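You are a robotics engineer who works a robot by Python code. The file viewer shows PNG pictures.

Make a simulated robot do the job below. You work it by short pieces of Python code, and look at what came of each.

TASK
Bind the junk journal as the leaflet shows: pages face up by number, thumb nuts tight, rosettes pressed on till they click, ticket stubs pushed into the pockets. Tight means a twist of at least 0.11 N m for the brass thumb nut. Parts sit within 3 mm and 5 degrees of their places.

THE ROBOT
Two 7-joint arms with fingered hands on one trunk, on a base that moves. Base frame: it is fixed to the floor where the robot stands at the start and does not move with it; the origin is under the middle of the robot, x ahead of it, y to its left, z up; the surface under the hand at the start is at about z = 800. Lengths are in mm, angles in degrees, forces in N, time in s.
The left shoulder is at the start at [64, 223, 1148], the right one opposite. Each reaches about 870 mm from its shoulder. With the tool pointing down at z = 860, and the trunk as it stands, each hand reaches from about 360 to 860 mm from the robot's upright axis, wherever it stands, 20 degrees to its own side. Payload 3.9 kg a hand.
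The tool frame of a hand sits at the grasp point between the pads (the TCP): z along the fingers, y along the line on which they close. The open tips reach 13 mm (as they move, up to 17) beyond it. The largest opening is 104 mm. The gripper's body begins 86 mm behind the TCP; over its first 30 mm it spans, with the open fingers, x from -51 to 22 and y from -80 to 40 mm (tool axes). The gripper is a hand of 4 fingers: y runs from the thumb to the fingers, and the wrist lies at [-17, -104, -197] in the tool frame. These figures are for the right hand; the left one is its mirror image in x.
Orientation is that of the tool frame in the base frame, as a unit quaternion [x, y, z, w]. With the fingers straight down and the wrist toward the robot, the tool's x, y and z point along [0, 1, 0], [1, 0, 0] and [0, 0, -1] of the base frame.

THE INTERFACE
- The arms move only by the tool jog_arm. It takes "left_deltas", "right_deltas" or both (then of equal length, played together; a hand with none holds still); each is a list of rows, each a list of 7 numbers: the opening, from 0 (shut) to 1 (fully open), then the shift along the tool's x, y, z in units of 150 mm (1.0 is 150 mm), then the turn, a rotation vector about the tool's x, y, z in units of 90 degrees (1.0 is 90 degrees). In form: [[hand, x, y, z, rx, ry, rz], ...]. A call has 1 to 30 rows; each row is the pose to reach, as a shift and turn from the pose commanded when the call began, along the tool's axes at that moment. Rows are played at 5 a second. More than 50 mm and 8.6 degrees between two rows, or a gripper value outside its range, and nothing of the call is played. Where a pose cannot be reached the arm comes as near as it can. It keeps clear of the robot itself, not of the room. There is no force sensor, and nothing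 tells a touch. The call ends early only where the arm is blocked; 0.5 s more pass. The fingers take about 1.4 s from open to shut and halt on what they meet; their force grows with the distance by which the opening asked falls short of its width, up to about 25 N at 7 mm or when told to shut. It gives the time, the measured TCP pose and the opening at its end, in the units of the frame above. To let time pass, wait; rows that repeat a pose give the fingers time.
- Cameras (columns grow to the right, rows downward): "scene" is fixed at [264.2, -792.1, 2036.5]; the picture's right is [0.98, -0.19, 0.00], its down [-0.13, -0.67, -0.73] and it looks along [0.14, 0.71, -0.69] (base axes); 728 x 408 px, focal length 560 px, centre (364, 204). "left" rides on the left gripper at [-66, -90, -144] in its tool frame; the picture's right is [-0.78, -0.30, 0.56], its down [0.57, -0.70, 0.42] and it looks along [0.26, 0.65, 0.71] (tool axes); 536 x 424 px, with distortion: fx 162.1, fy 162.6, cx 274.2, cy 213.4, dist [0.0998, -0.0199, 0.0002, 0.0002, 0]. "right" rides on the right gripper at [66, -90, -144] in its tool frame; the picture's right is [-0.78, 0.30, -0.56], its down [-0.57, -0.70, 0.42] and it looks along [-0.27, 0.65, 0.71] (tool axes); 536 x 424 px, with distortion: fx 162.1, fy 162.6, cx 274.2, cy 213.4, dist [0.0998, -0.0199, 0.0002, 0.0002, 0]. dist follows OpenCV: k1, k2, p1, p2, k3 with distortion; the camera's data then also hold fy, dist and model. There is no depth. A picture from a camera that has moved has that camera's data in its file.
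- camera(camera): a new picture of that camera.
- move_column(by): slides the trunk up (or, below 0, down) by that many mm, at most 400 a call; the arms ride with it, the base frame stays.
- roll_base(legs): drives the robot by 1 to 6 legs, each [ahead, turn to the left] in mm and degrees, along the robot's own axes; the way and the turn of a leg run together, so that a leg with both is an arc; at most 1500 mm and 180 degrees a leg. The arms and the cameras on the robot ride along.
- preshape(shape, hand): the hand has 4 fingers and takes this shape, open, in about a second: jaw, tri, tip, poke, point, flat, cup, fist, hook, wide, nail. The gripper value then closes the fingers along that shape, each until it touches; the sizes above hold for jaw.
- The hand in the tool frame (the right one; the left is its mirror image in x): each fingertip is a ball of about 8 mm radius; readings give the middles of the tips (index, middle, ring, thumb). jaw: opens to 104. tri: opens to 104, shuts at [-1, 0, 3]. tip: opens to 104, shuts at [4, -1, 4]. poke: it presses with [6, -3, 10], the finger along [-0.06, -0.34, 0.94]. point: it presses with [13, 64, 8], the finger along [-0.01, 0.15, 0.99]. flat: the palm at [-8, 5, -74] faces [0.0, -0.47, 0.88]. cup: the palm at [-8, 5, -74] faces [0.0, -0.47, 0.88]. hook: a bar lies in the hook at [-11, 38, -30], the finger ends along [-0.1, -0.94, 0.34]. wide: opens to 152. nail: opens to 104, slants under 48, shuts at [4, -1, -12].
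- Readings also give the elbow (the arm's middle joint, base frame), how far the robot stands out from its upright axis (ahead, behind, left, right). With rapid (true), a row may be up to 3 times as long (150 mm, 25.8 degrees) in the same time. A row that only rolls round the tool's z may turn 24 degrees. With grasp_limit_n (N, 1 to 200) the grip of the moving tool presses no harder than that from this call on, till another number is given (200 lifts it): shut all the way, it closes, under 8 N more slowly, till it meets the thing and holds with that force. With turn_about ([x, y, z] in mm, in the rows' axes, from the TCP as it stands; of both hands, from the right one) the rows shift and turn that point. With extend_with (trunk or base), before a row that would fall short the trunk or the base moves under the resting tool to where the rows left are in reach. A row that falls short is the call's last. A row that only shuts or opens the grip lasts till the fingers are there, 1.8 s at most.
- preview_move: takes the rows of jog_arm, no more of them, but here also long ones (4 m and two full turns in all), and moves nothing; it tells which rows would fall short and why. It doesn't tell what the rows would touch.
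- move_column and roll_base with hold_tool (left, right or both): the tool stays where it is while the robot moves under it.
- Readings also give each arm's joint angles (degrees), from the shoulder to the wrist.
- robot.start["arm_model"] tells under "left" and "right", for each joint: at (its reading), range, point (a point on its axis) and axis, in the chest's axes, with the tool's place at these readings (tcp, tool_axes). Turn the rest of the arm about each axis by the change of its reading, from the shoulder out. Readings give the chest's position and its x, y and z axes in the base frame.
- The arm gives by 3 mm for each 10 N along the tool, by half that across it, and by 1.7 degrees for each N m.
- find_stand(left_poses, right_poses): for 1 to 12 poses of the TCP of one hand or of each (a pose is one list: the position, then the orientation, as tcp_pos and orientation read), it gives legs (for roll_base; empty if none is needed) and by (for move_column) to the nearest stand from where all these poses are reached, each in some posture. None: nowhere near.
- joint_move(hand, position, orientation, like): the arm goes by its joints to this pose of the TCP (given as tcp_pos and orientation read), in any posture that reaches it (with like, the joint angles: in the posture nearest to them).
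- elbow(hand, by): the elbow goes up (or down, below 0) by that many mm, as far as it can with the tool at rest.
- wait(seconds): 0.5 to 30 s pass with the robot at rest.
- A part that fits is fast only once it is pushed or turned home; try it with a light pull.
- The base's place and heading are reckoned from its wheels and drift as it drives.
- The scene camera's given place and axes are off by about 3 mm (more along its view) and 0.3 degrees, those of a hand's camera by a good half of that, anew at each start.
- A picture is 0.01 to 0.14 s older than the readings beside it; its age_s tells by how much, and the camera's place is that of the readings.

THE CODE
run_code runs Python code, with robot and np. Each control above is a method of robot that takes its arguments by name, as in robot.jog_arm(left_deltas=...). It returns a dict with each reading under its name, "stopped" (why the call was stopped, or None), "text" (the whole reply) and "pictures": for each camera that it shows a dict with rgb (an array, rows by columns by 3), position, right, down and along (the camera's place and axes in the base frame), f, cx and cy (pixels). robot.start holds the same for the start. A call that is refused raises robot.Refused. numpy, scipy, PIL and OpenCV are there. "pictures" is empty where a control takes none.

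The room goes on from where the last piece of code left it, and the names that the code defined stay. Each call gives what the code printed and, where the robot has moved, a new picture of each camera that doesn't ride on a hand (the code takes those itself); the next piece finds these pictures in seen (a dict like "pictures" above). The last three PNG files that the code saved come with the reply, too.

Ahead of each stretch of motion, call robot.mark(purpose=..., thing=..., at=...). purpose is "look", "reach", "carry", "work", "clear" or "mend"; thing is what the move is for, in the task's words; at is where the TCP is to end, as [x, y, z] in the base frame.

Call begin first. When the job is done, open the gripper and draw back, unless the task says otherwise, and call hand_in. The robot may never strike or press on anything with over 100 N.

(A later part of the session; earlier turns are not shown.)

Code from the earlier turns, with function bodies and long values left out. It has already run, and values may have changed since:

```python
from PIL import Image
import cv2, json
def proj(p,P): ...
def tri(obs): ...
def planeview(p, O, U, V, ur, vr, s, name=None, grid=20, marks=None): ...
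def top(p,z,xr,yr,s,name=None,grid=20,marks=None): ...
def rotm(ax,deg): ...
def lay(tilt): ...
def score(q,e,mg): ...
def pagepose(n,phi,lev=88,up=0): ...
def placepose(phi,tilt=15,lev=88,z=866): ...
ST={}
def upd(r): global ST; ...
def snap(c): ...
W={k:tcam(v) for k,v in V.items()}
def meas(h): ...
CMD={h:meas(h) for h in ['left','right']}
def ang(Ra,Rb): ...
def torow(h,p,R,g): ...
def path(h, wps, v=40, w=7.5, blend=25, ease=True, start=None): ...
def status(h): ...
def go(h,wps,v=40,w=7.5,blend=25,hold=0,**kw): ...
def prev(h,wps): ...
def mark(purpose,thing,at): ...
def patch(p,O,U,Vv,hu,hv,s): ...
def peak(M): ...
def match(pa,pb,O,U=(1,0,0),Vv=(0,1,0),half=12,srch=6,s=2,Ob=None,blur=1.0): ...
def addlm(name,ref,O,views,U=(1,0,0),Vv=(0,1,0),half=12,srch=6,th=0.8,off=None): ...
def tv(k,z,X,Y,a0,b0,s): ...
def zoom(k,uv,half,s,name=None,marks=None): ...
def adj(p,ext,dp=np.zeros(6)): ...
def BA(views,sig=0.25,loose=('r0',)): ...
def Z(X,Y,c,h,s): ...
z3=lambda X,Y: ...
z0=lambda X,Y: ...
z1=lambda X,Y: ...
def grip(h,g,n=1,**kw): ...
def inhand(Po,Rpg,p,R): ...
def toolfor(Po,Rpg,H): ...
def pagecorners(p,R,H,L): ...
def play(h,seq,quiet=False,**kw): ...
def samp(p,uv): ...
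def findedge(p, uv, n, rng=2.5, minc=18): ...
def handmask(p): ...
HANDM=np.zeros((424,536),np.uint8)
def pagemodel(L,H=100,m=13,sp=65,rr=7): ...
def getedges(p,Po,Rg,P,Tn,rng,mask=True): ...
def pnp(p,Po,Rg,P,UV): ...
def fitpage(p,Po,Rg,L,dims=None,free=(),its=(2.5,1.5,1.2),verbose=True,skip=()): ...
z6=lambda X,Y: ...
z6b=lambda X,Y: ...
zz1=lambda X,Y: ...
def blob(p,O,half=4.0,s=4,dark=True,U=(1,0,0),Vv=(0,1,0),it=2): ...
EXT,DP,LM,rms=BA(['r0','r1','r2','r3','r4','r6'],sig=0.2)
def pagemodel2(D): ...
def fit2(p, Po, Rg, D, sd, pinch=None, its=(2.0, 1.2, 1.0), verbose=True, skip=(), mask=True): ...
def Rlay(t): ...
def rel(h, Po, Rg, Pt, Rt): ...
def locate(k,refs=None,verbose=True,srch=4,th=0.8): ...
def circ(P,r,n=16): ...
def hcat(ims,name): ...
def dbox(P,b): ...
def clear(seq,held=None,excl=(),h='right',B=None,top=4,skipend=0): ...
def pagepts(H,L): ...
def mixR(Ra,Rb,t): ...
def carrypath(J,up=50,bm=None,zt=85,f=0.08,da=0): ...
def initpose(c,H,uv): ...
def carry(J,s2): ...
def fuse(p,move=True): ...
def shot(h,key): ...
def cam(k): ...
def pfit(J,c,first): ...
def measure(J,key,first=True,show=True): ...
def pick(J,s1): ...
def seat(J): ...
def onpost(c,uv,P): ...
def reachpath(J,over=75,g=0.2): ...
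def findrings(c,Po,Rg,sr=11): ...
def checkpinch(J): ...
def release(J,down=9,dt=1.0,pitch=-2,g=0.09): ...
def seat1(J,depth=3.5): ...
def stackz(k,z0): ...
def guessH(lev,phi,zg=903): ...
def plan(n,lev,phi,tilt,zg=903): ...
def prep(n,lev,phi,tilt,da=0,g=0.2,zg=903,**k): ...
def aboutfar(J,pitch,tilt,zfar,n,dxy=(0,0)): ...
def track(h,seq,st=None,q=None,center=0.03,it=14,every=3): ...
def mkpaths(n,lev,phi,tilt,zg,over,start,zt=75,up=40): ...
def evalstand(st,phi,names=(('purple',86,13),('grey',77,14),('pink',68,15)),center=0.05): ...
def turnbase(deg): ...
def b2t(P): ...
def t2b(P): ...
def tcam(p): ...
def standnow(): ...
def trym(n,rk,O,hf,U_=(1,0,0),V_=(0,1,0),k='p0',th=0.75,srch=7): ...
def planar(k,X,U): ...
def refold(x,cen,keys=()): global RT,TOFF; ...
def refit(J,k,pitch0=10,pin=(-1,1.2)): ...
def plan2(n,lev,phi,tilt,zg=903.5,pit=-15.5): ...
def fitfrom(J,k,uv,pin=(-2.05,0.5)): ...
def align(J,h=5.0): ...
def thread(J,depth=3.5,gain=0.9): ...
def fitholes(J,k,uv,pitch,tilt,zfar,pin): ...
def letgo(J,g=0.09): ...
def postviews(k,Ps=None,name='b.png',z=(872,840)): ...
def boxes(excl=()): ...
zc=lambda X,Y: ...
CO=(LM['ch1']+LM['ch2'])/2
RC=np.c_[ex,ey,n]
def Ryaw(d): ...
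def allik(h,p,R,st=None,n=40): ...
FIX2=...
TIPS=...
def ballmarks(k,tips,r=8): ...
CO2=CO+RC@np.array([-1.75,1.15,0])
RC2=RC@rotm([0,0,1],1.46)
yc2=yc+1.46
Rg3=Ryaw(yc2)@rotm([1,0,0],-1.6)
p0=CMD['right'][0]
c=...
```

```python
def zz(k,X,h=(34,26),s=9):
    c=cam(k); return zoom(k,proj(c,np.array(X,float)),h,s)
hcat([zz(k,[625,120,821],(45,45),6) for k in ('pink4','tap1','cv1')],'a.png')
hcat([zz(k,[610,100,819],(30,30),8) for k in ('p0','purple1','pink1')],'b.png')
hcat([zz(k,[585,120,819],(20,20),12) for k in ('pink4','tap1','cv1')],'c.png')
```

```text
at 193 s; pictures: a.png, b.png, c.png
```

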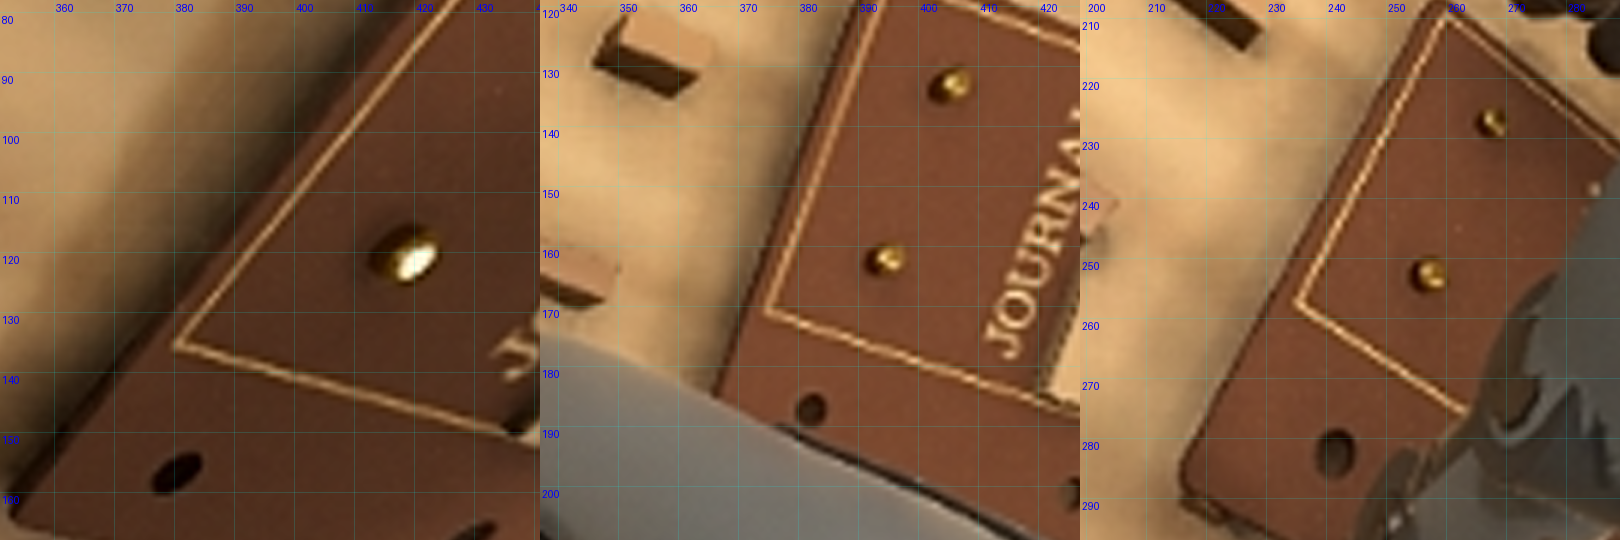

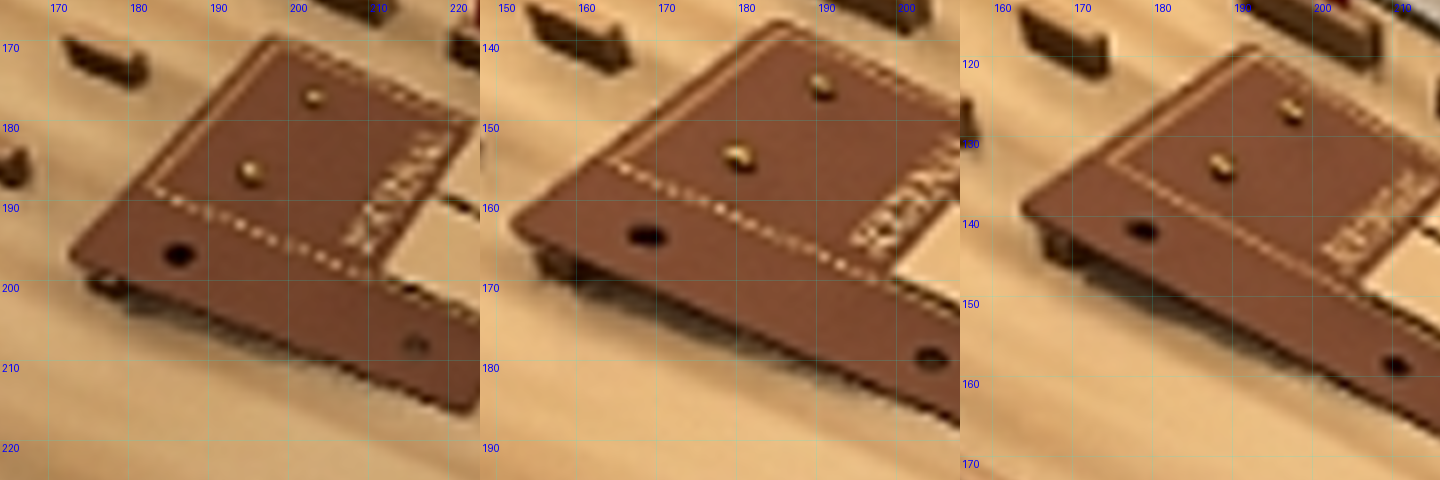

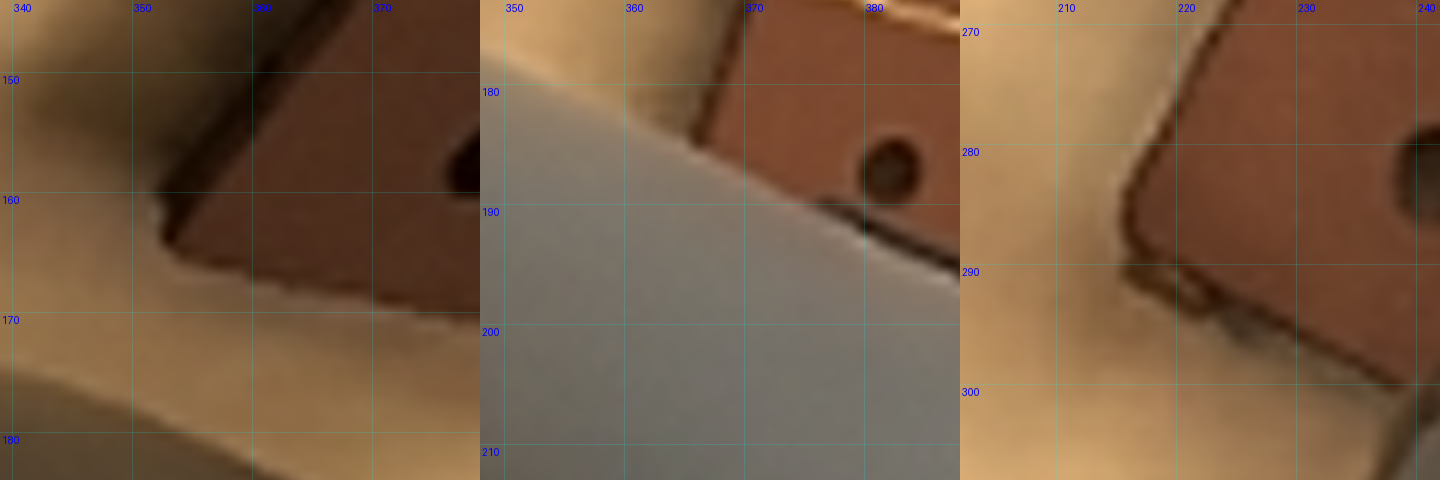

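```python
hcat([zz(k,[630,125,821],(45,45),6) for k in ('yellow1','cream1','grey1')],'a.png')
hcat([zz(k,[630,125,821],(45,45),6) for k in ('orange1','red0','pink3')],'b.png')
hcat([top(cam(k),817,(570,700),(100,160),6) for k in ('pink3','pink4','tap1','orange4b')],'c.png')
```

```text
at 193 s; pictures: a.png, b.png, c.png
```

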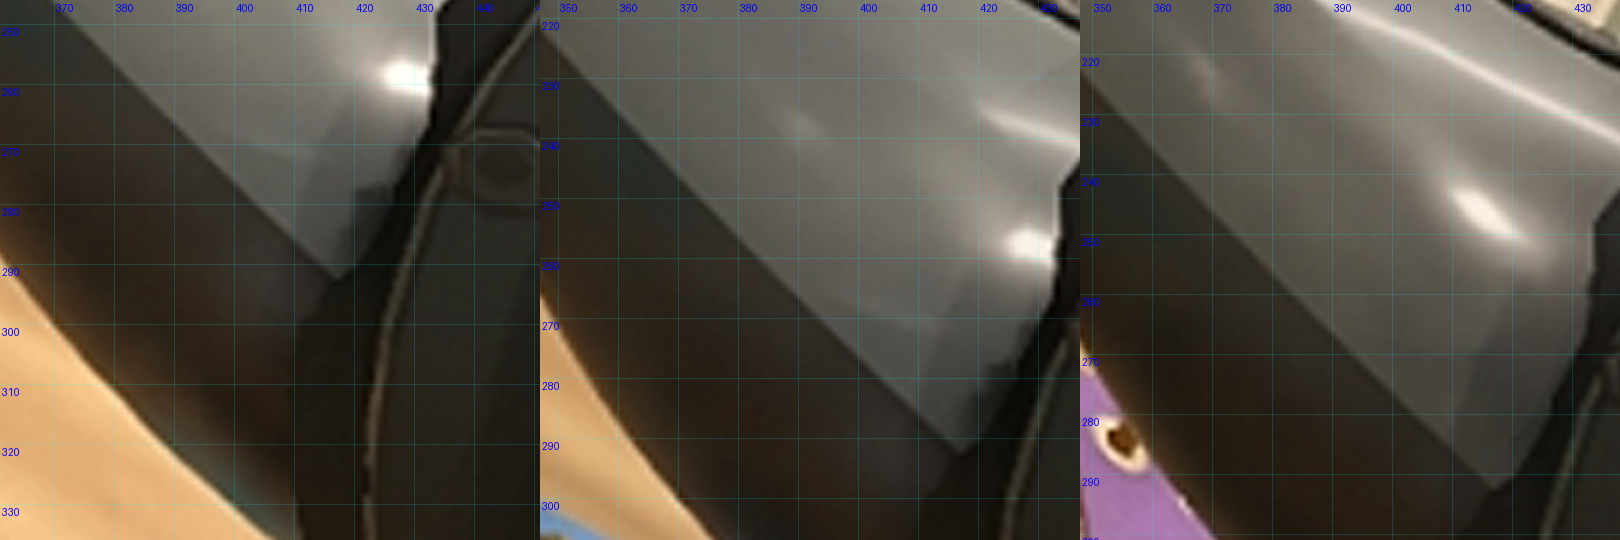

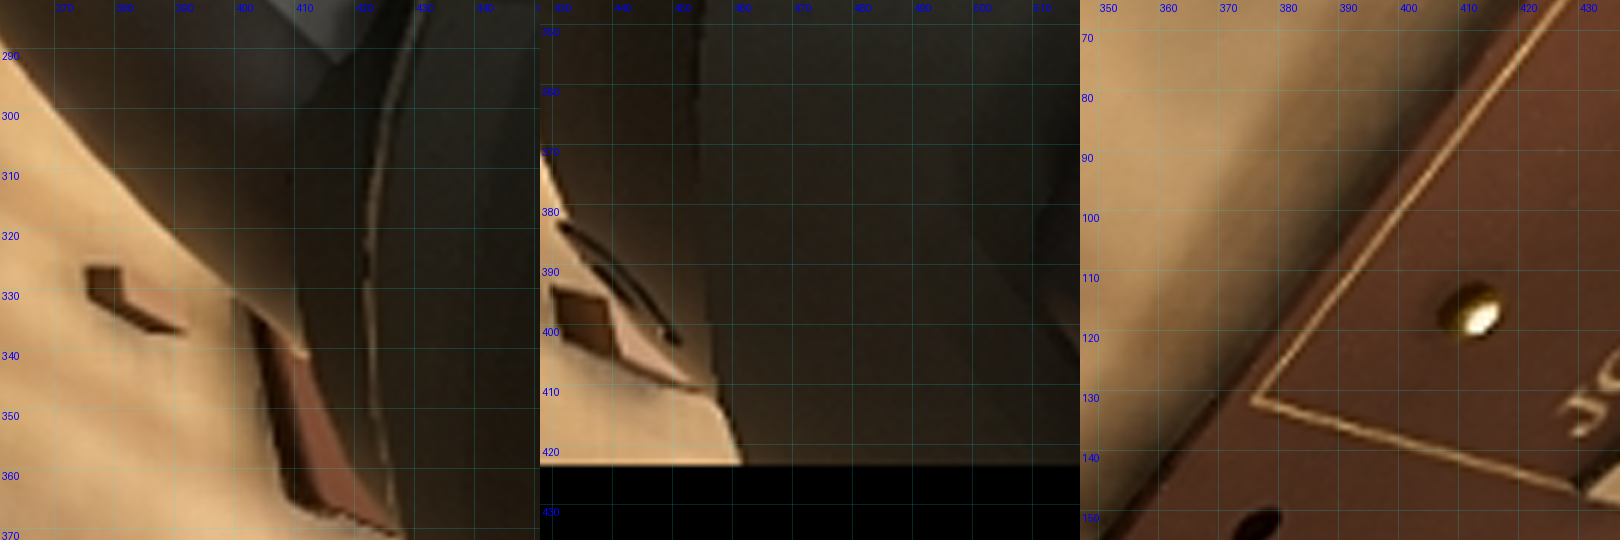

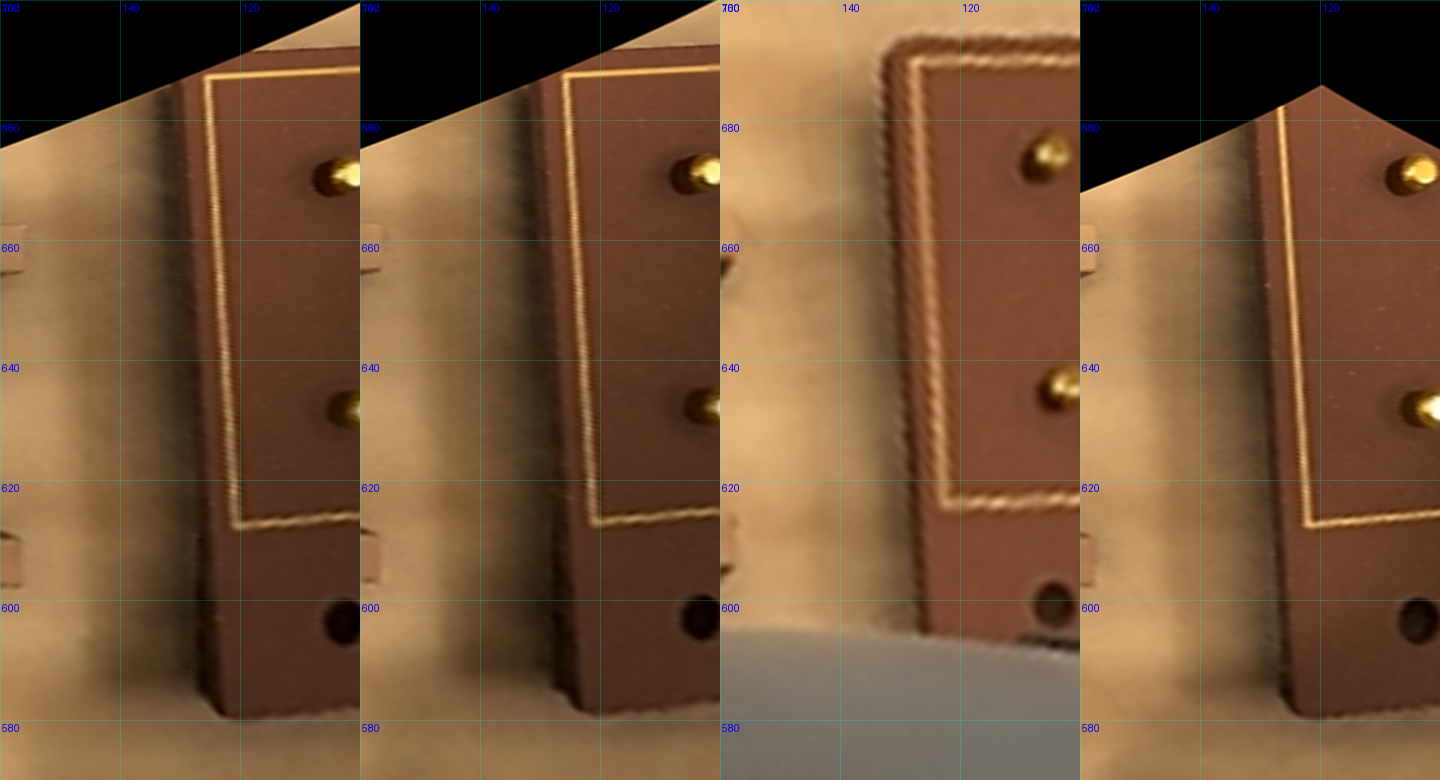

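```python
CO3=CO2+RC2@np.array([0.2,-0.5,0]); RC3=rotm([0,0,1],0.5)@RC2; yc3=yc2+0.5
pc3=CO3+RC3@np.array([33,-39,0])+[0,0.9,0]; print(pc3)
Rg4=Ryaw(yc3)@rotm([1,0,0],-1.4)
mark('mend','front cover',[pc3[0]-2.5,pc3[1]+32,826.5])
pz=lambda p,z: np.array([p[0],p[1],z],float)
go('right',[(pz(pc3,840),Rg4,0.745),(pz(pc3,823.0),Rg4,0.745)],v=9,blend=4,quiet=True)
play('right',[(pz(pc3,823.0),Rg4,0.70),(pz(pc3,823.0),Rg4,0.66),(pz(pc3,823.0),Rg4,0.66)],grasp_limit_n=6)
TIPS['cv8']=ST['right_fingertips']; print(TIPS['cv8'])
shot('right','cv8'); c=locate('cv8',FIX2,th=0.7); print(c['tcp'])
print([(np.round(RC3.T@(c['tcp']+c['R']@np.array(t)-CO3),1)).tolist() for t in TIPS['cv8']],[round((c['tcp']+c['R']@np.array(t))[2],1) for t in TIPS['cv8']])
zoom('cv8',(275,265),(70,90),6,'a.png',marks=ballmarks('cv8',TIPS['cv8']))
planeview(c,CO3,RC3[:,0],RC3[:,1],(65,-65),(-110,35),6,'c.png',10,marks=[(33,0),(-33,0),(55.5,14),(55.5,-92),(-55.5,14)])
```

```text
[634.17 110.89 822.51]
right tcp [634.99 111.91 824.6 ] meas-cmd [0.82 1.01 1.6 ] rot [-0.11 -0.01 -0.32] gap 105.4 q [  99.   29. -106.   85. -118.   43. -101.] chest z 1147.2 t 195.2
[[11.9, 57.7, 3.0], [-10.9, 60.8, 2.6], [-33.8, 55.0, -0.1], [0.2, -61.3, 0.2]]
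locate [-0.07 -1.32  0.58 -0.07  0.02  0.17] {'blk': (0.11, -0.06), 'blk2': (0.23, -0.12), 'rail': (-0.73, 0.01), 'railb': (0.1, 0.03), 'rail2b': (-0.3, 0.52), 'nut2': (-0.06, -0.0), 'rack': (-0.0, 0.56)}
[634.89 110.18 824.44]
[[44.7, -97.5, -1.9], [22.0, -100.6, 0.6], [-0.5, -94.7, 5.3], [33.6, 21.5, 1.4]] [np.float64(822.8), np.float64(823.3), np.float64(825.9), np.float64(822.8)]
at 195 s; pictures: scene, a.png, c.png
```

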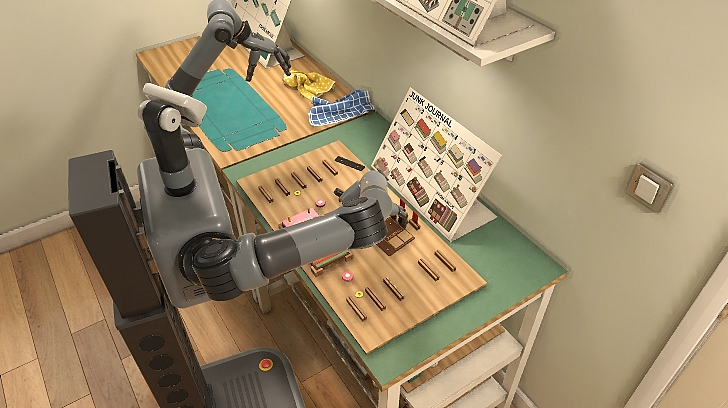

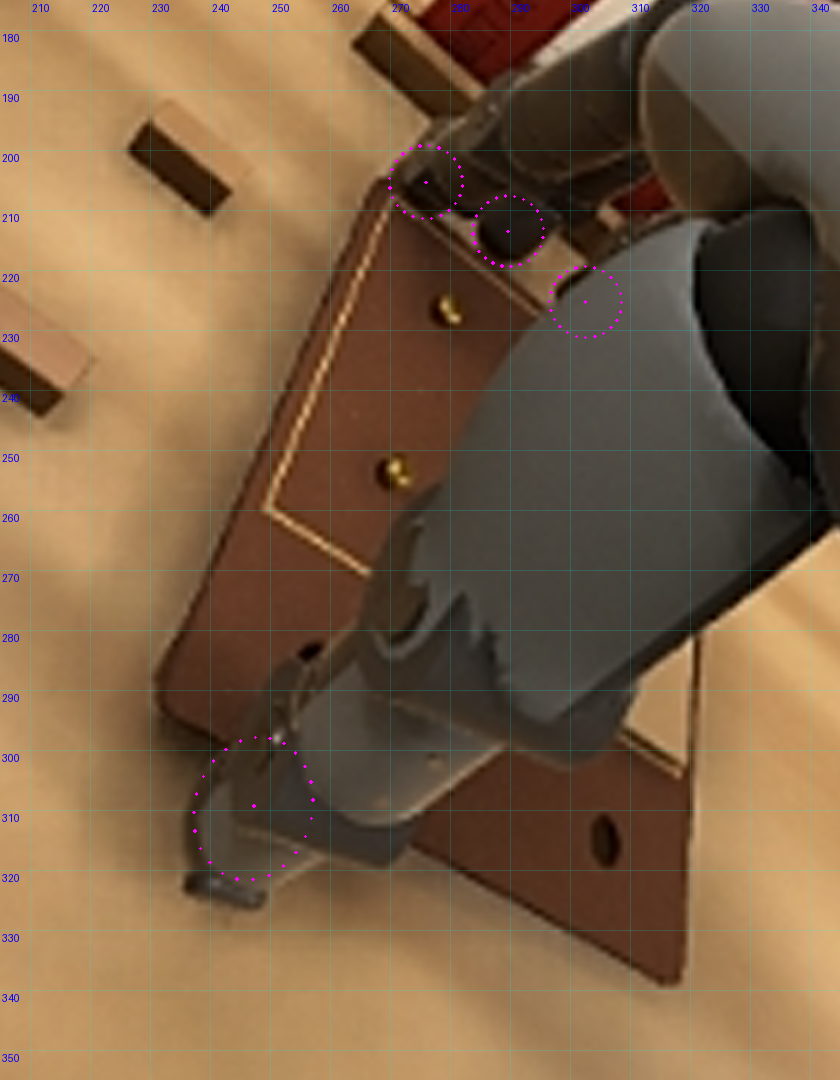

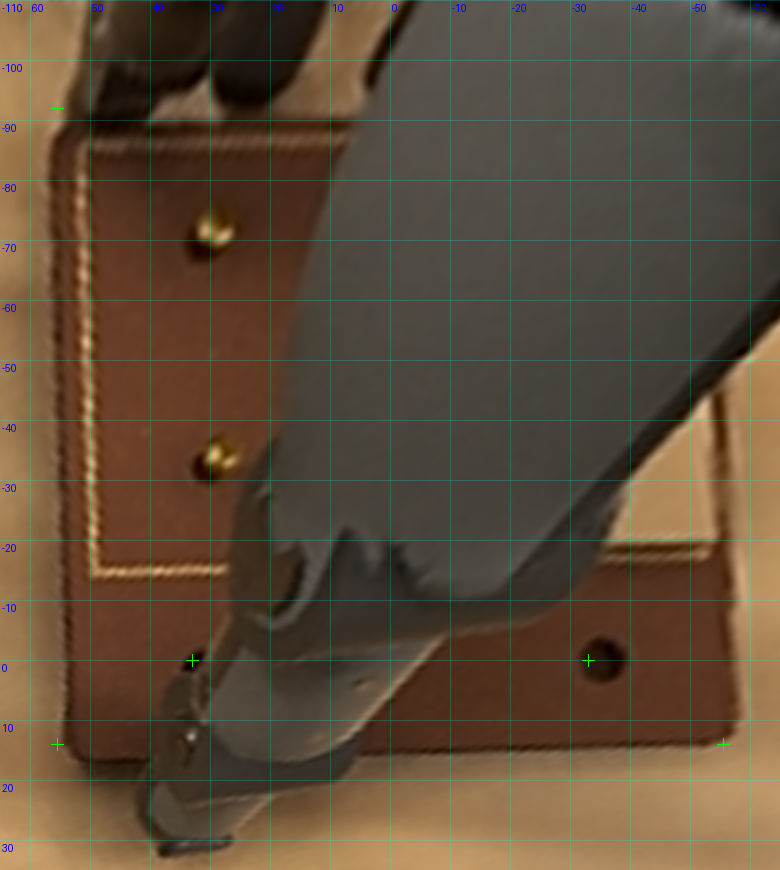

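```python
p0=CMD['right'][0]
Rg5=Ryaw(yc3-2)@rotm([1,0,0],-1.4)
go('right',[(p0+[-1.5,6,1.0],Rg4,0.66),(p0+[-2.5,32,2.3],Rg5,0.66)],v=7,blend=3,hold=1)
TIPS['cv9']=ST['right_fingertips']; print(TIPS['cv9'])
shot('right','cv9'); c=locate('cv9',FIX2,th=0.7); print(c['tcp'])
zoom('cv9',(275,265),(70,90),6,'a.png',marks=ballmarks('cv9',TIPS['cv9']))
top(c,824,(560,720),(30,200),5,'c.png')
```

```text
right tcp [630.32 143.83 827.1 ] meas-cmd [-1.35  0.93  1.8 ] rot [-0.24  0.02 -0.07] gap 103.2 q [  99.   24. -104.   82. -118.   47.  -98.] chest z 1147.2 t 197.1
[[11.9, 57.7, 3.0], [-11.0, 59.8, 2.7], [-34.4, 53.8, -0.3], [0.1, -61.7, 0.6]]
locate [-0.23 -1.7   0.62 -0.03  0.01 -0.05] {'blk': (1.97, 0.14), 'blk2': (1.37, 0.01), 'rail': (0.07, -1.01), 'rail2': (0.01, -0.9), 'rail2b': (-0.62, 0.06), 'nut2': (-0.08, -0.06), 'rack': (1.21, 1.53)}
[630.21 141.57 826.74]
at 197 s; pictures: scene, a.png, c.png
```

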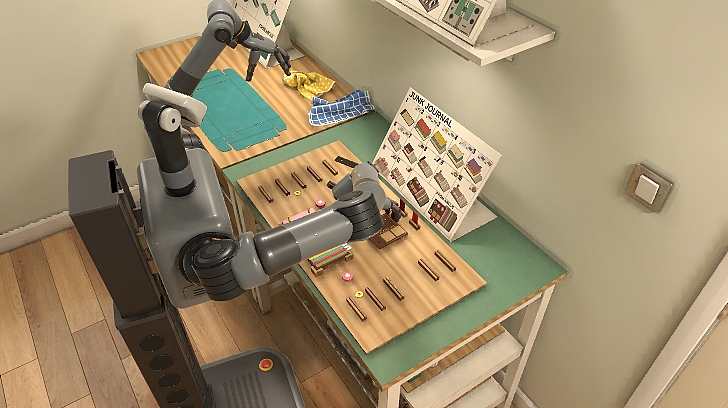

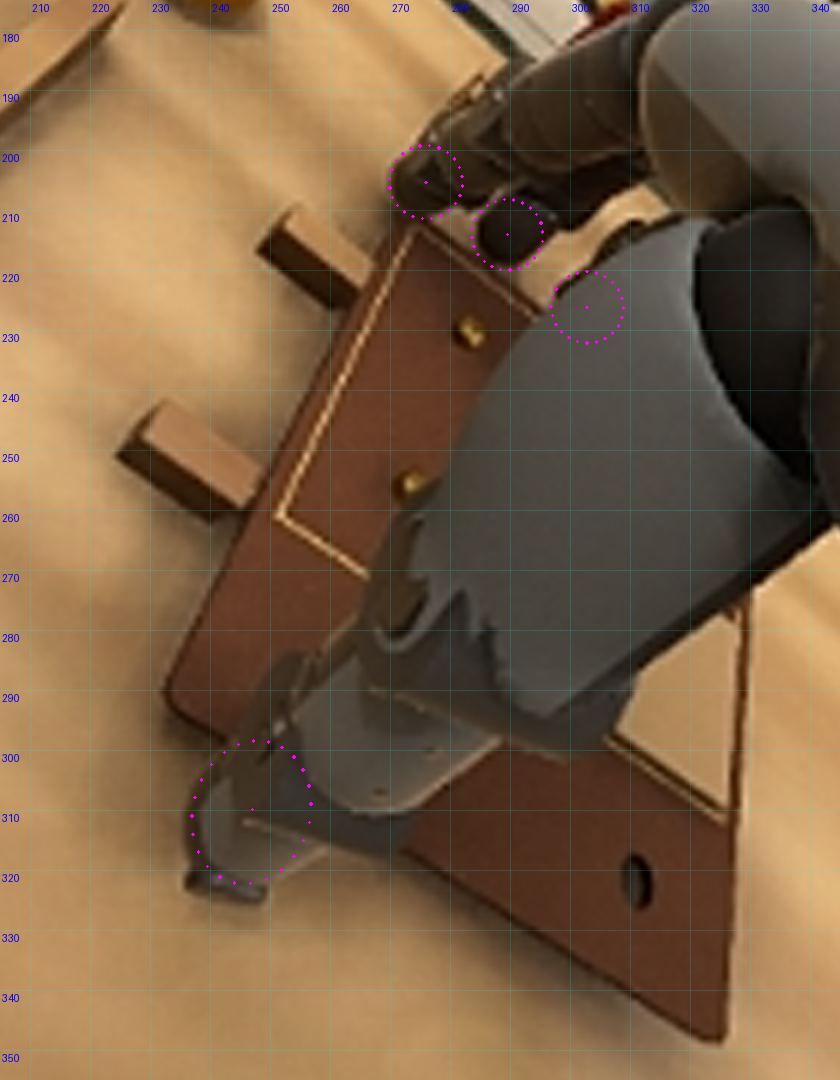

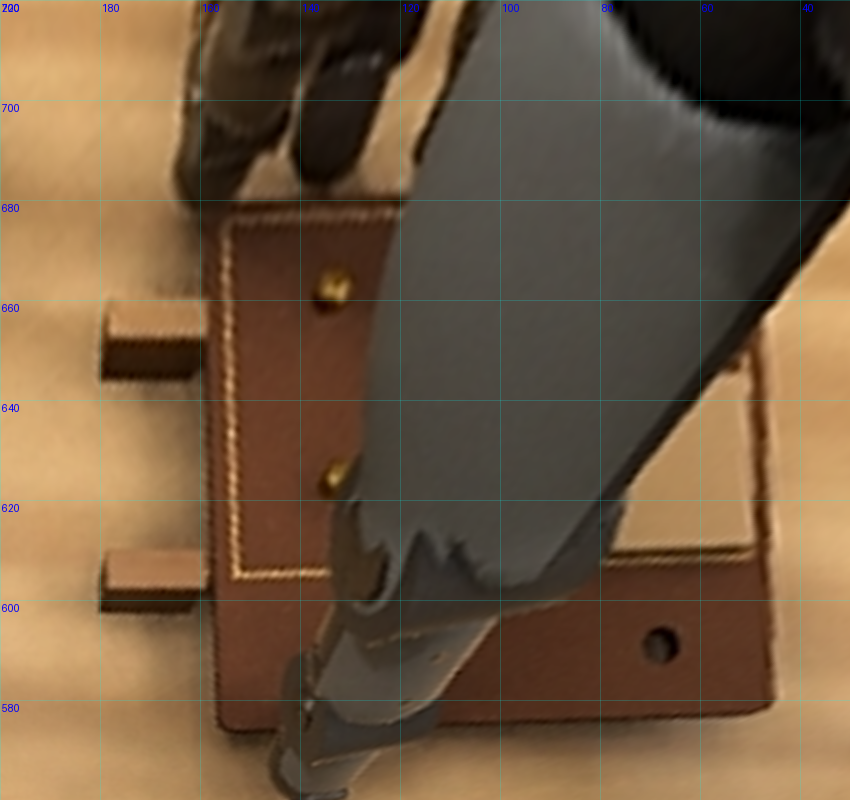

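```python
CREF=[('cv1',CO,RC,(33,0),6),('cv1',CO,RC,(-33,0),6),('cv1',CO,RC,(50.5,-17),5),('cv1',CO,RC,(50,-86),6),('cv1',CO,RC,(-53,11),7),('cv4',CO2,RC2,(53,11),6),('cv5',CO2,RC2,(-50,-15),5),('cv1',CO,RC,(50.5,-50),4.5)]
def coverfit(k,Po,Rg,use=None,th=0.75,srch=5,it=3,verbose=True,prior=None):
    c=cam(k)
    for i in range(it):
        P=[];U=[];N=[]
        for j,(rk,O,R,(x,y),hf) in enumerate(CREF[:7]):
            if use is not None and j not in use: continue
            s=3; A,ok=patch(cam(rk),O+R@np.array([x,y,0.]),R[:,0],R[:,1],hf,hf,s); Ob=Po+Rg@np.array([x,y,0.]); B,ok2=patch(c,Ob,Rg[:,0],Rg[:,1],hf+srch,hf+srch,s)
            if not(ok and ok2): continue
            M=cv2.matchTemplate(cv2.GaussianBlur(B,(0,0),2),cv2.GaussianBlur(A,(0,0),2),cv2.TM_CCOEFF_NORMED); pk=peak(M)
            if pk is None or pk[2]<th: continue
            cc=(M.shape[0]-1)/2; U.append(proj(c,Ob+(pk[0]-cc)/s*Rg[:,0]+(pk[1]-cc)/s*Rg[:,1])); P.append([x,y,0]); N.append((j,round(pk[2],2)))
        Po,Rg,e=pnp(c,Po,Rg,P,np.array(U)); srch=3
    if verbose: print(N,np.round(e,2)); print('Po',Po,'ex',Rg[:,0],'ey',Rg[:,1])
    return Po,Rg
c=cam('cv9')
Pg,Rgc,e=pnp(c,np.array([590,103,823.]),rotm([0,0,1],-4)@RC3,[[-33,0,0],[50.5,-17,0],[50.5,-88,0],[55,13.5,0],[-55,13.5,0],[-51.5,-17,0]],np.array([[311.2,321.8],[251.3,260.8],[274.3,213],[232.3,291.5],[325.3,348.8],[326,312]])); print(Pg,Rgc,e)
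Pg,Rgc=coverfit('cv9',Pg,Rgc,use=(1,2,3,4,5,6))
print([(np.round(Rgc.T@(c['tcp']+c['R']@np.array(t)-Pg),1)).tolist() for t in TIPS['cv9']],[round((c['tcp']+c['R']@np.array(t))[2],1) for t in TIPS['cv9']])
for q in [(55,14),(55,-92),(-55,14),(-55,-92)]: print(q,Pg+Rgc@np.array([*q,0]))
planeview(c,Pg,Rgc[:,0],Rgc[:,1],(75,-65),(-110,35),6,'c.png',10,marks=[(33,0),(-33,0),(55.5,14),(55.5,-92),(-55.5,14)])
for k,O,R in (('cv8',CO3,RC3),('cv6',CO2,RC2),('cv5',CO2,RC2),('cv3',CO2,RC2),('cv7',CO3,RC3)): print(k); coverfit(k,O,R,use=(1,2,3,4,5,6))
```

```text
[590.19 100.78 822.99] [[-0.03 -1.   -0.01]
 [ 1.   -0.03  0.02]
 [-0.02 -0.01  1.  ]] [-0.27 -0.28  0.31  0.69  0.07 -0.22 -0.18 -0.33  0.4   0.41 -0.34 -0.3 ]
[(1, np.float32(0.95)), (2, np.float32(0.93)), (4, np.float32(0.98)), (5, np.float32(0.95)), (6, np.float32(0.97))] [ 0.18  0.06  0.2   0.11  0.05 -0.07 -0.21 -0.08 -0.19  0.  ]
Po [588.66 103.16 825.8 ] ex [-0.05  1.    0.02] ey [-1.   -0.05 -0.03]
[[49.2, -100.9, -4.1], [26.4, -103.4, -3.3], [2.9, -97.9, 0.2], [35.1, 18.2, -1.3]] [np.float64(825.1), np.float64(825.6), np.float64(828.5), np.float64(824.6)]
(55, 14) [571.88 157.37 826.35]
(55, -92) [677.71 162.72 829.1 ]
(-55, 14) [577.48  47.53 824.52]
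(-55, -92) [683.31  52.88 827.27]
cv8
[(1, np.float32(0.98)), (2, np.float32(0.96)), (3, np.float32(0.83)), (4, np.float32(1.0)), (5, np.float32(0.94)), (6, np.float32(0.96))] [ 0.09 -0.11 -0.25  0.56 -0.09 -0.36 -0.01 -0.1   0.24 -0.36 -0.05  0.38]
Po [597.6   72.03 818.56] ex [-0.14  0.99  0.08] ey [-0.99 -0.14 -0.03]
cv6
[(1, np.float32(0.98)), (2, np.float32(0.97)), (3, np.float32(0.77)), (4, np.float32(0.99)), (5, np.float32(0.96)), (6, np.float32(0.97))] [ 0.27  0.15 -0.34  1.19 -0.2  -0.67 -0.05 -0.22  0.34 -0.82 -0.14  0.42]
Po [596.57  72.41 820.93] ex [-0.12  0.99  0.05] ey [-0.99 -0.12 -0.03]
cv5
[(1, np.float32(0.98)), (2, np.float32(0.97)), (3, np.float32(0.87)), (4, np.float32(1.0)), (5, np.float32(0.96)), (6, np.float32(0.98))] [ 0.1  -0.02 -0.23  0.63 -0.07 -0.38  0.05 -0.18  0.2  -0.41 -0.11  0.4 ]
Po [597.58  73.23 818.75] ex [-0.11  0.99  0.09] ey [-0.99 -0.1  -0.03]
cv3
[(1, np.float32(0.99)), (2, np.float32(0.96)), (3, np.float32(0.93)), (4, np.float32(1.0)), (5, np.float32(0.97)), (6, np.float32(0.91))] [ 0.13  0.06 -0.15  0.86 -0.14 -0.49  0.07 -0.14  0.17 -0.58 -0.17  0.32]
Po [598.66  72.71 818.49] ex [-0.11  0.99  0.09] ey [-0.99 -0.11 -0.03]
cv7
[(1, np.float32(0.98)), (2, np.float32(0.96)), (3, np.float32(0.95)), (4, np.float32(0.99)), (5, np.float32(0.97)), (6, np.float32(0.81))] [ 0.08 -0.12 -0.04  0.23 -0.01 -0.15  0.09 -0.11  0.01 -0.13 -0.15  0.3 ]
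Po [598.52  74.15 819.22] ex [-0.11  0.99  0.08] ey [-0.99 -0.11 -0.02]
at 197 s; pictures: c.png
```

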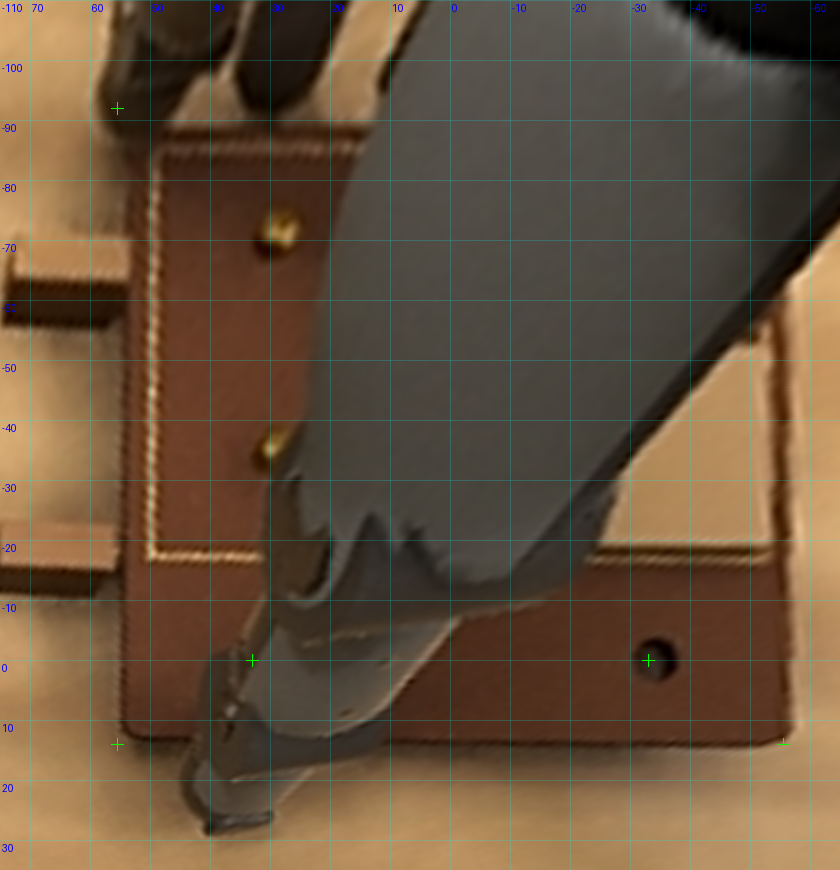

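```python
Rg6=Ryaw(2.2)@rotm([1,0,0],-1.4)@rotm([0,1,0],2.5)
print('tip heights',[round((Rg6@np.array(t))[2],1) for t in [[12,59,3],[-11,60,4],[-35,60,0],[0,-60,1]]])
p0=CMD['right'][0]
mark('mend','front cover',[629,137.5,821])
play('right',[(p0,Rg5,0.71),(p0,Rg5,0.76),(np.array([630.3,140.5,824.5]),mixR(Rg5,Rg6,0.5),0.76),(np.array([629.2,138,822.0]),Rg6,0.76),(np.array([629.0,137.5,820.3]),Rg6,0.76),(np.array([629.0,137.5,820.3]),Rg6,0.76)])
k='cv10'; TIPS[k]=ST['right_fingertips']; print(TIPS[k])
shot('right',k); c=locate(k,FIX2,th=0.7); print(c['tcp'],[round((c['tcp']+c['R']@np.array(t))[2],1) for t in TIPS[k]])
zoom(k,(275,265),(70,90),6,'a.png',marks=ballmarks(k,TIPS[k]))
top(c,825,(550,720),(30,200),5,'c.png')
```

```text
tip heights [np.float64(-1.0), np.float64(-3.0), np.float64(-0.1), np.float64(-2.5)]
right tcp [628.46 138.64 820.7 ] meas-cmd [-0.54  1.14  0.4 ] rot [-0.18  0.3  -0.08] gap 114.0 q [  98.   26. -104.   83. -118.   46.  -96.] chest z 1147.2 t 199.7
[[13.3, 62.5, 1.2], [-11.6, 65.9, -0.1], [-34.9, 66.0, -3.0], [-0.4, -66.2, -1.3]]
locate [ 0.29 -0.48  0.71 -0.04  0.02 -0.04] {'blk': (1.04, -0.09), 'blk2': (1.02, 0.02), 'rail': (-0.02, -0.21), 'railb': (1.29, -1.59), 'rail2': (-0.03, 0.03), 'rail2b': (-0.59, 0.56), 'nut2': (0.03, 0.15), 'rack': (0.79, 1.19)}
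[628.68 136.63 820.61] [np.float64(821.1), np.float64(821.5), np.float64(823.5), np.float64(820.7)]
at 200 s; pictures: scene, a.png, c.png
```

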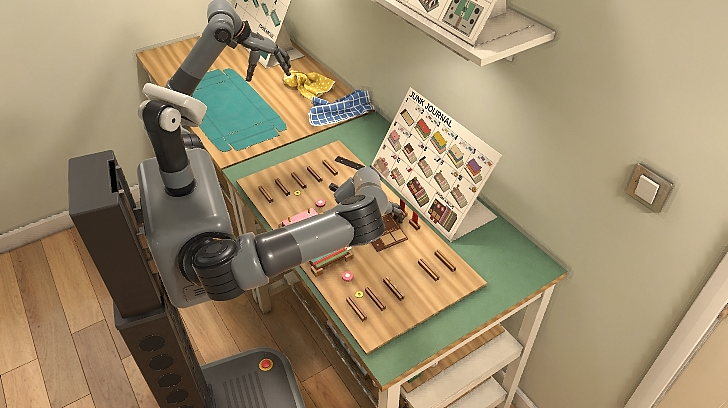

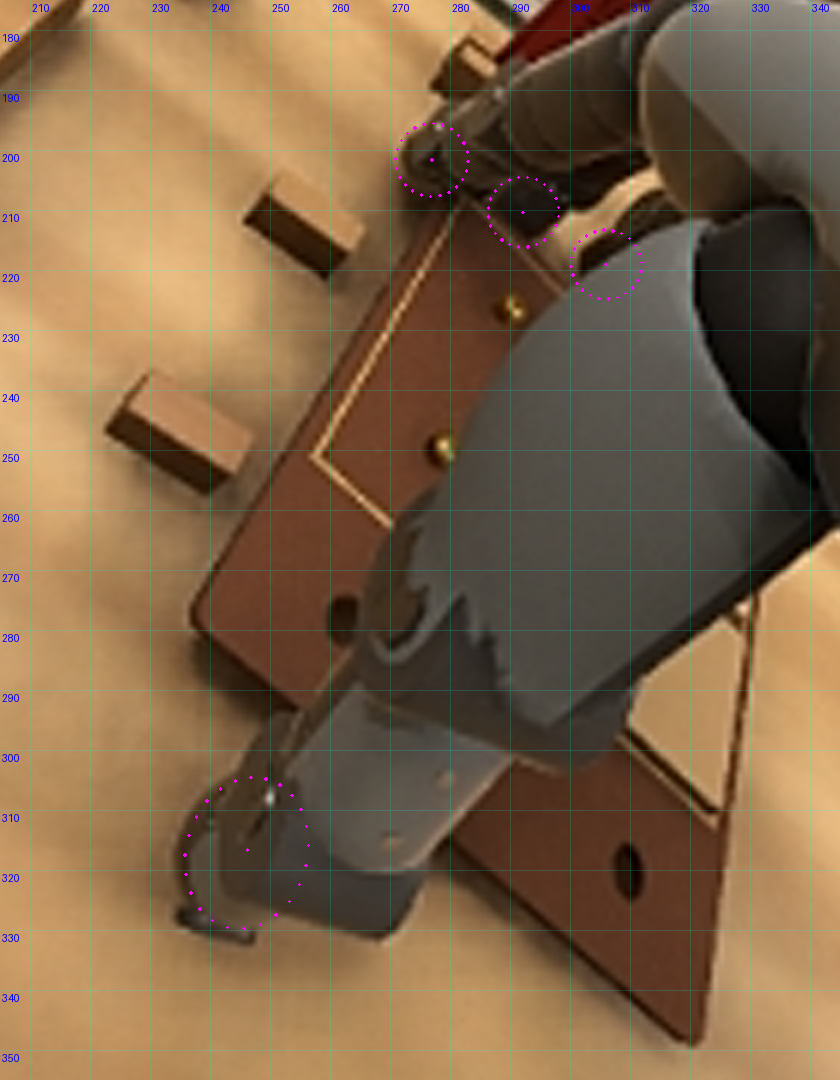

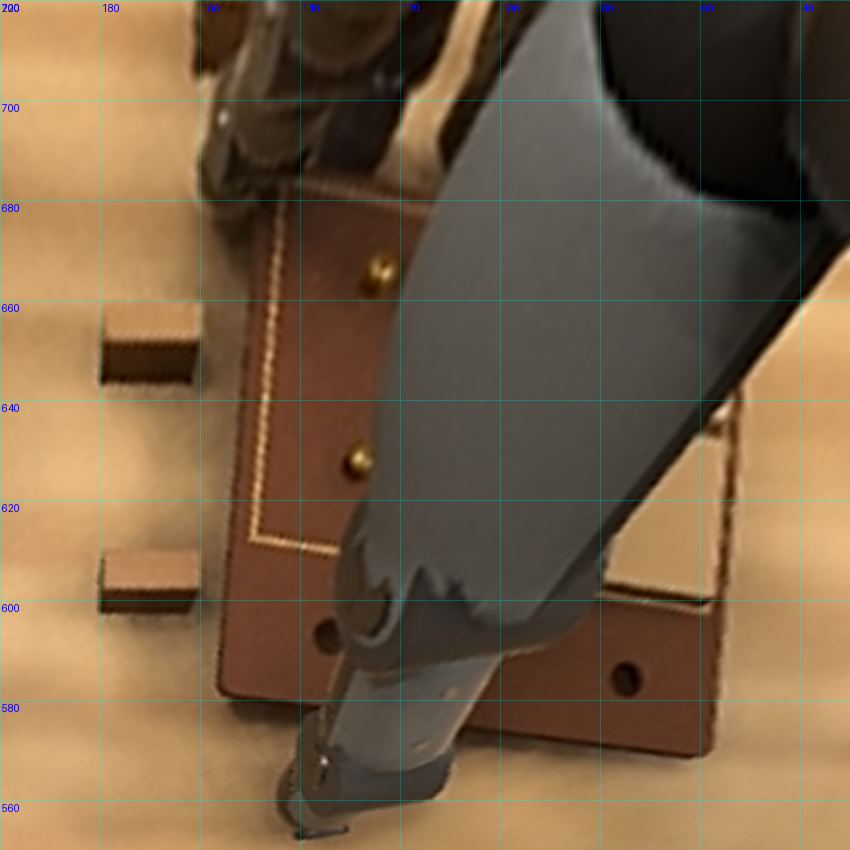

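```python
c=cam('cv10')
MP=[[51,-17,0],[51,-88.3,0],[33,0,0],[-33,0,0],[55.5,14,0],[-55.5,14,0],[-51,-17,0]]
Pg,Rgc,e=pnp(c,np.array([588,103,823.]),rotm([0,0,1],-11)@RC3,MP,np.array([[257.7,251],[281.5,209.5],[262.5,278.3],[309.7,320.2],[236.2,277.7],[321.7,350],[324.7,313]])); print(Pg,Rgc,e)
k='cv10'
print([(np.round(Rgc.T@(c['tcp']+c['R']@np.array(t)-Pg),1)).tolist() for t in TIPS[k]])
for q in [(55,14),(55,-92),(-55,14),(-55,-92)]: print(q,Pg+Rgc@np.array([*q,0]))
planeview(c,Pg,Rgc[:,0],Rgc[:,1],(75,-65),(-110,35),6,'c.png',10,marks=[(33,0),(-33,0),(55.5,14),(55.5,-92),(-55.5,14)])
print(np.degrees(np.arctan2(-Rgc[0,0],Rgc[1,0])))
```

```text
[590.8   99.98 818.82] [[ 0.1  -1.    0.  ]
 [ 0.99  0.1  -0.09]
 [ 0.09  0.01  1.  ]] [-0.57  0.76  0.54 -0.2   0.09  0.1  -0.14 -0.35  0.18 -0.43  0.61  0.56 -0.72 -0.49]
[[61.8, -94.3, -2.1], [37.7, -101.0, 0.6], [14.8, -104.1, 4.7], [30.8, 31.4, -1.4]]
(55, 14) [582.24 155.83 824.05]
(55, -92) [687.73 145.58 822.63]
(-55, 14) [571.5   46.83 813.95]
(-55, -92) [677.    36.57 812.53]
-5.623336037556802
at 200 s; pictures: c.png
```

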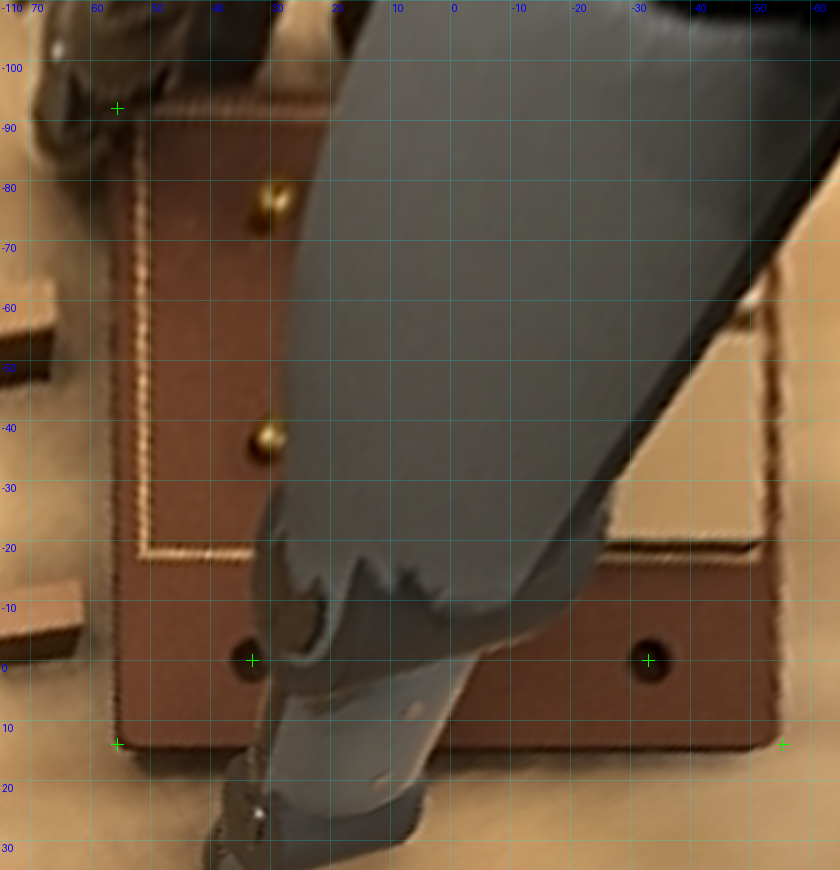

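```python
for k in ('pink3','pink4','pink5','cv0','cv1','grey5'): print(k, k in DP, DP.get(k))
def trifeat(O,rk,keys,half=6,U=None,V=None,th=0.8):
    U=RC[:,0] if U is None else U; V=RC[:,1] if V is None else V
    obs=[(cam(rk),proj(cam(rk),O))]; used=[]
    for k in keys:
        m=match(cam(rk),cam(k),O,U,V,half=half,srch=5,s=3,blur=0.7)
        if m and m[1]>th: obs.append((cam(k),m[0])); used.append(k)
    X,e=tri(obs); return X,used,np.abs(np.array(e)).max()
KS=('pink2','pink3','pink4','pink5','grey5','tap1','red3','red5','teal5','purple1','p0','pink1','cv0','r10')
FE={}
for n,(x,y),hf in [('h+',(33,0),6),('h-',(-33,0),6),('g+',(50.5,-17),5),('gf',(50,-88),5),('c+',(53,11),5),('c-',(-53,11),6)]:
    X,u,e=trifeat(CO+RC@np.array([x,y,0.]),'cv1',KS,hf); FE[n]=X; print(n,X,RC.T@(X-CO),u,e)
hcat([planeview(cam(k),CO,RC[:,0],RC[:,1],(65,-65),(-100,25),4,None,10) for k in ('red3','tap1','pink5')],'a.png')
```

```text
pink3 True [-0.87  0.11  0.21 -0.02 -0.01 -0.01]
pink4 False None
pink5 True [-0.3   0.37  1.06  0.04  0.03 -0.02]
cv0 True [ 0.34 -1.13  0.63 -0.04 -0.01 -0.  ]
cv1 True [-0.41 -0.85  0.39 -0.08  0.   -0.  ]
grey5 True [-0.63  0.26  0.87  0.02  0.03 -0.04]
h+ [596.95 108.36 822.48] [33.89  0.04  0.48] ['pink2', 'pink3', 'pink4', 'pink5', 'tap1', 'red3', 'red5', 'teal5', 'purple1', 'p0', 'pink1', 'cv0'] 1.1
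h- [602.16  43.52 816.77] [-31.4   -0.36   0.58] ['pink2', 'pink3', 'pink4', 'tap1', 'red3', 'red5', 'teal5', 'purple1', 'p0', 'pink1', 'r10'] 1.0
g+ [612.88 126.63 823.33] [ 50.95 -17.18  -0.47] ['pink2', 'pink3', 'pink4', 'pink5', 'tap1', 'red3', 'red5', 'teal5', 'cv0', 'r10'] 0.9
gf [683.9  131.28 824.03] [ 50.39 -88.36  -0.89] ['pink5', 'grey5', 'tap1', 'red5', 'teal5', 'cv0', 'r10'] 0.7
c+ [586.76 127.38 821.04] [53.41  8.85 -2.55] ['pink5', 'red3', 'red5', 'teal5', 'purple1', 'p0', 'pink1', 'cv0'] 2.4
c- [593.2   21.72 813.7 ] [-52.66  10.21  -0.44] ['pink2', 'pink3', 'pink4', 'tap1', 'red3', 'red5', 'teal5', 'purple1', 'p0', 'pink1', 'cv0', 'r10'] 1.2
at 200 s; pictures: a.png
```

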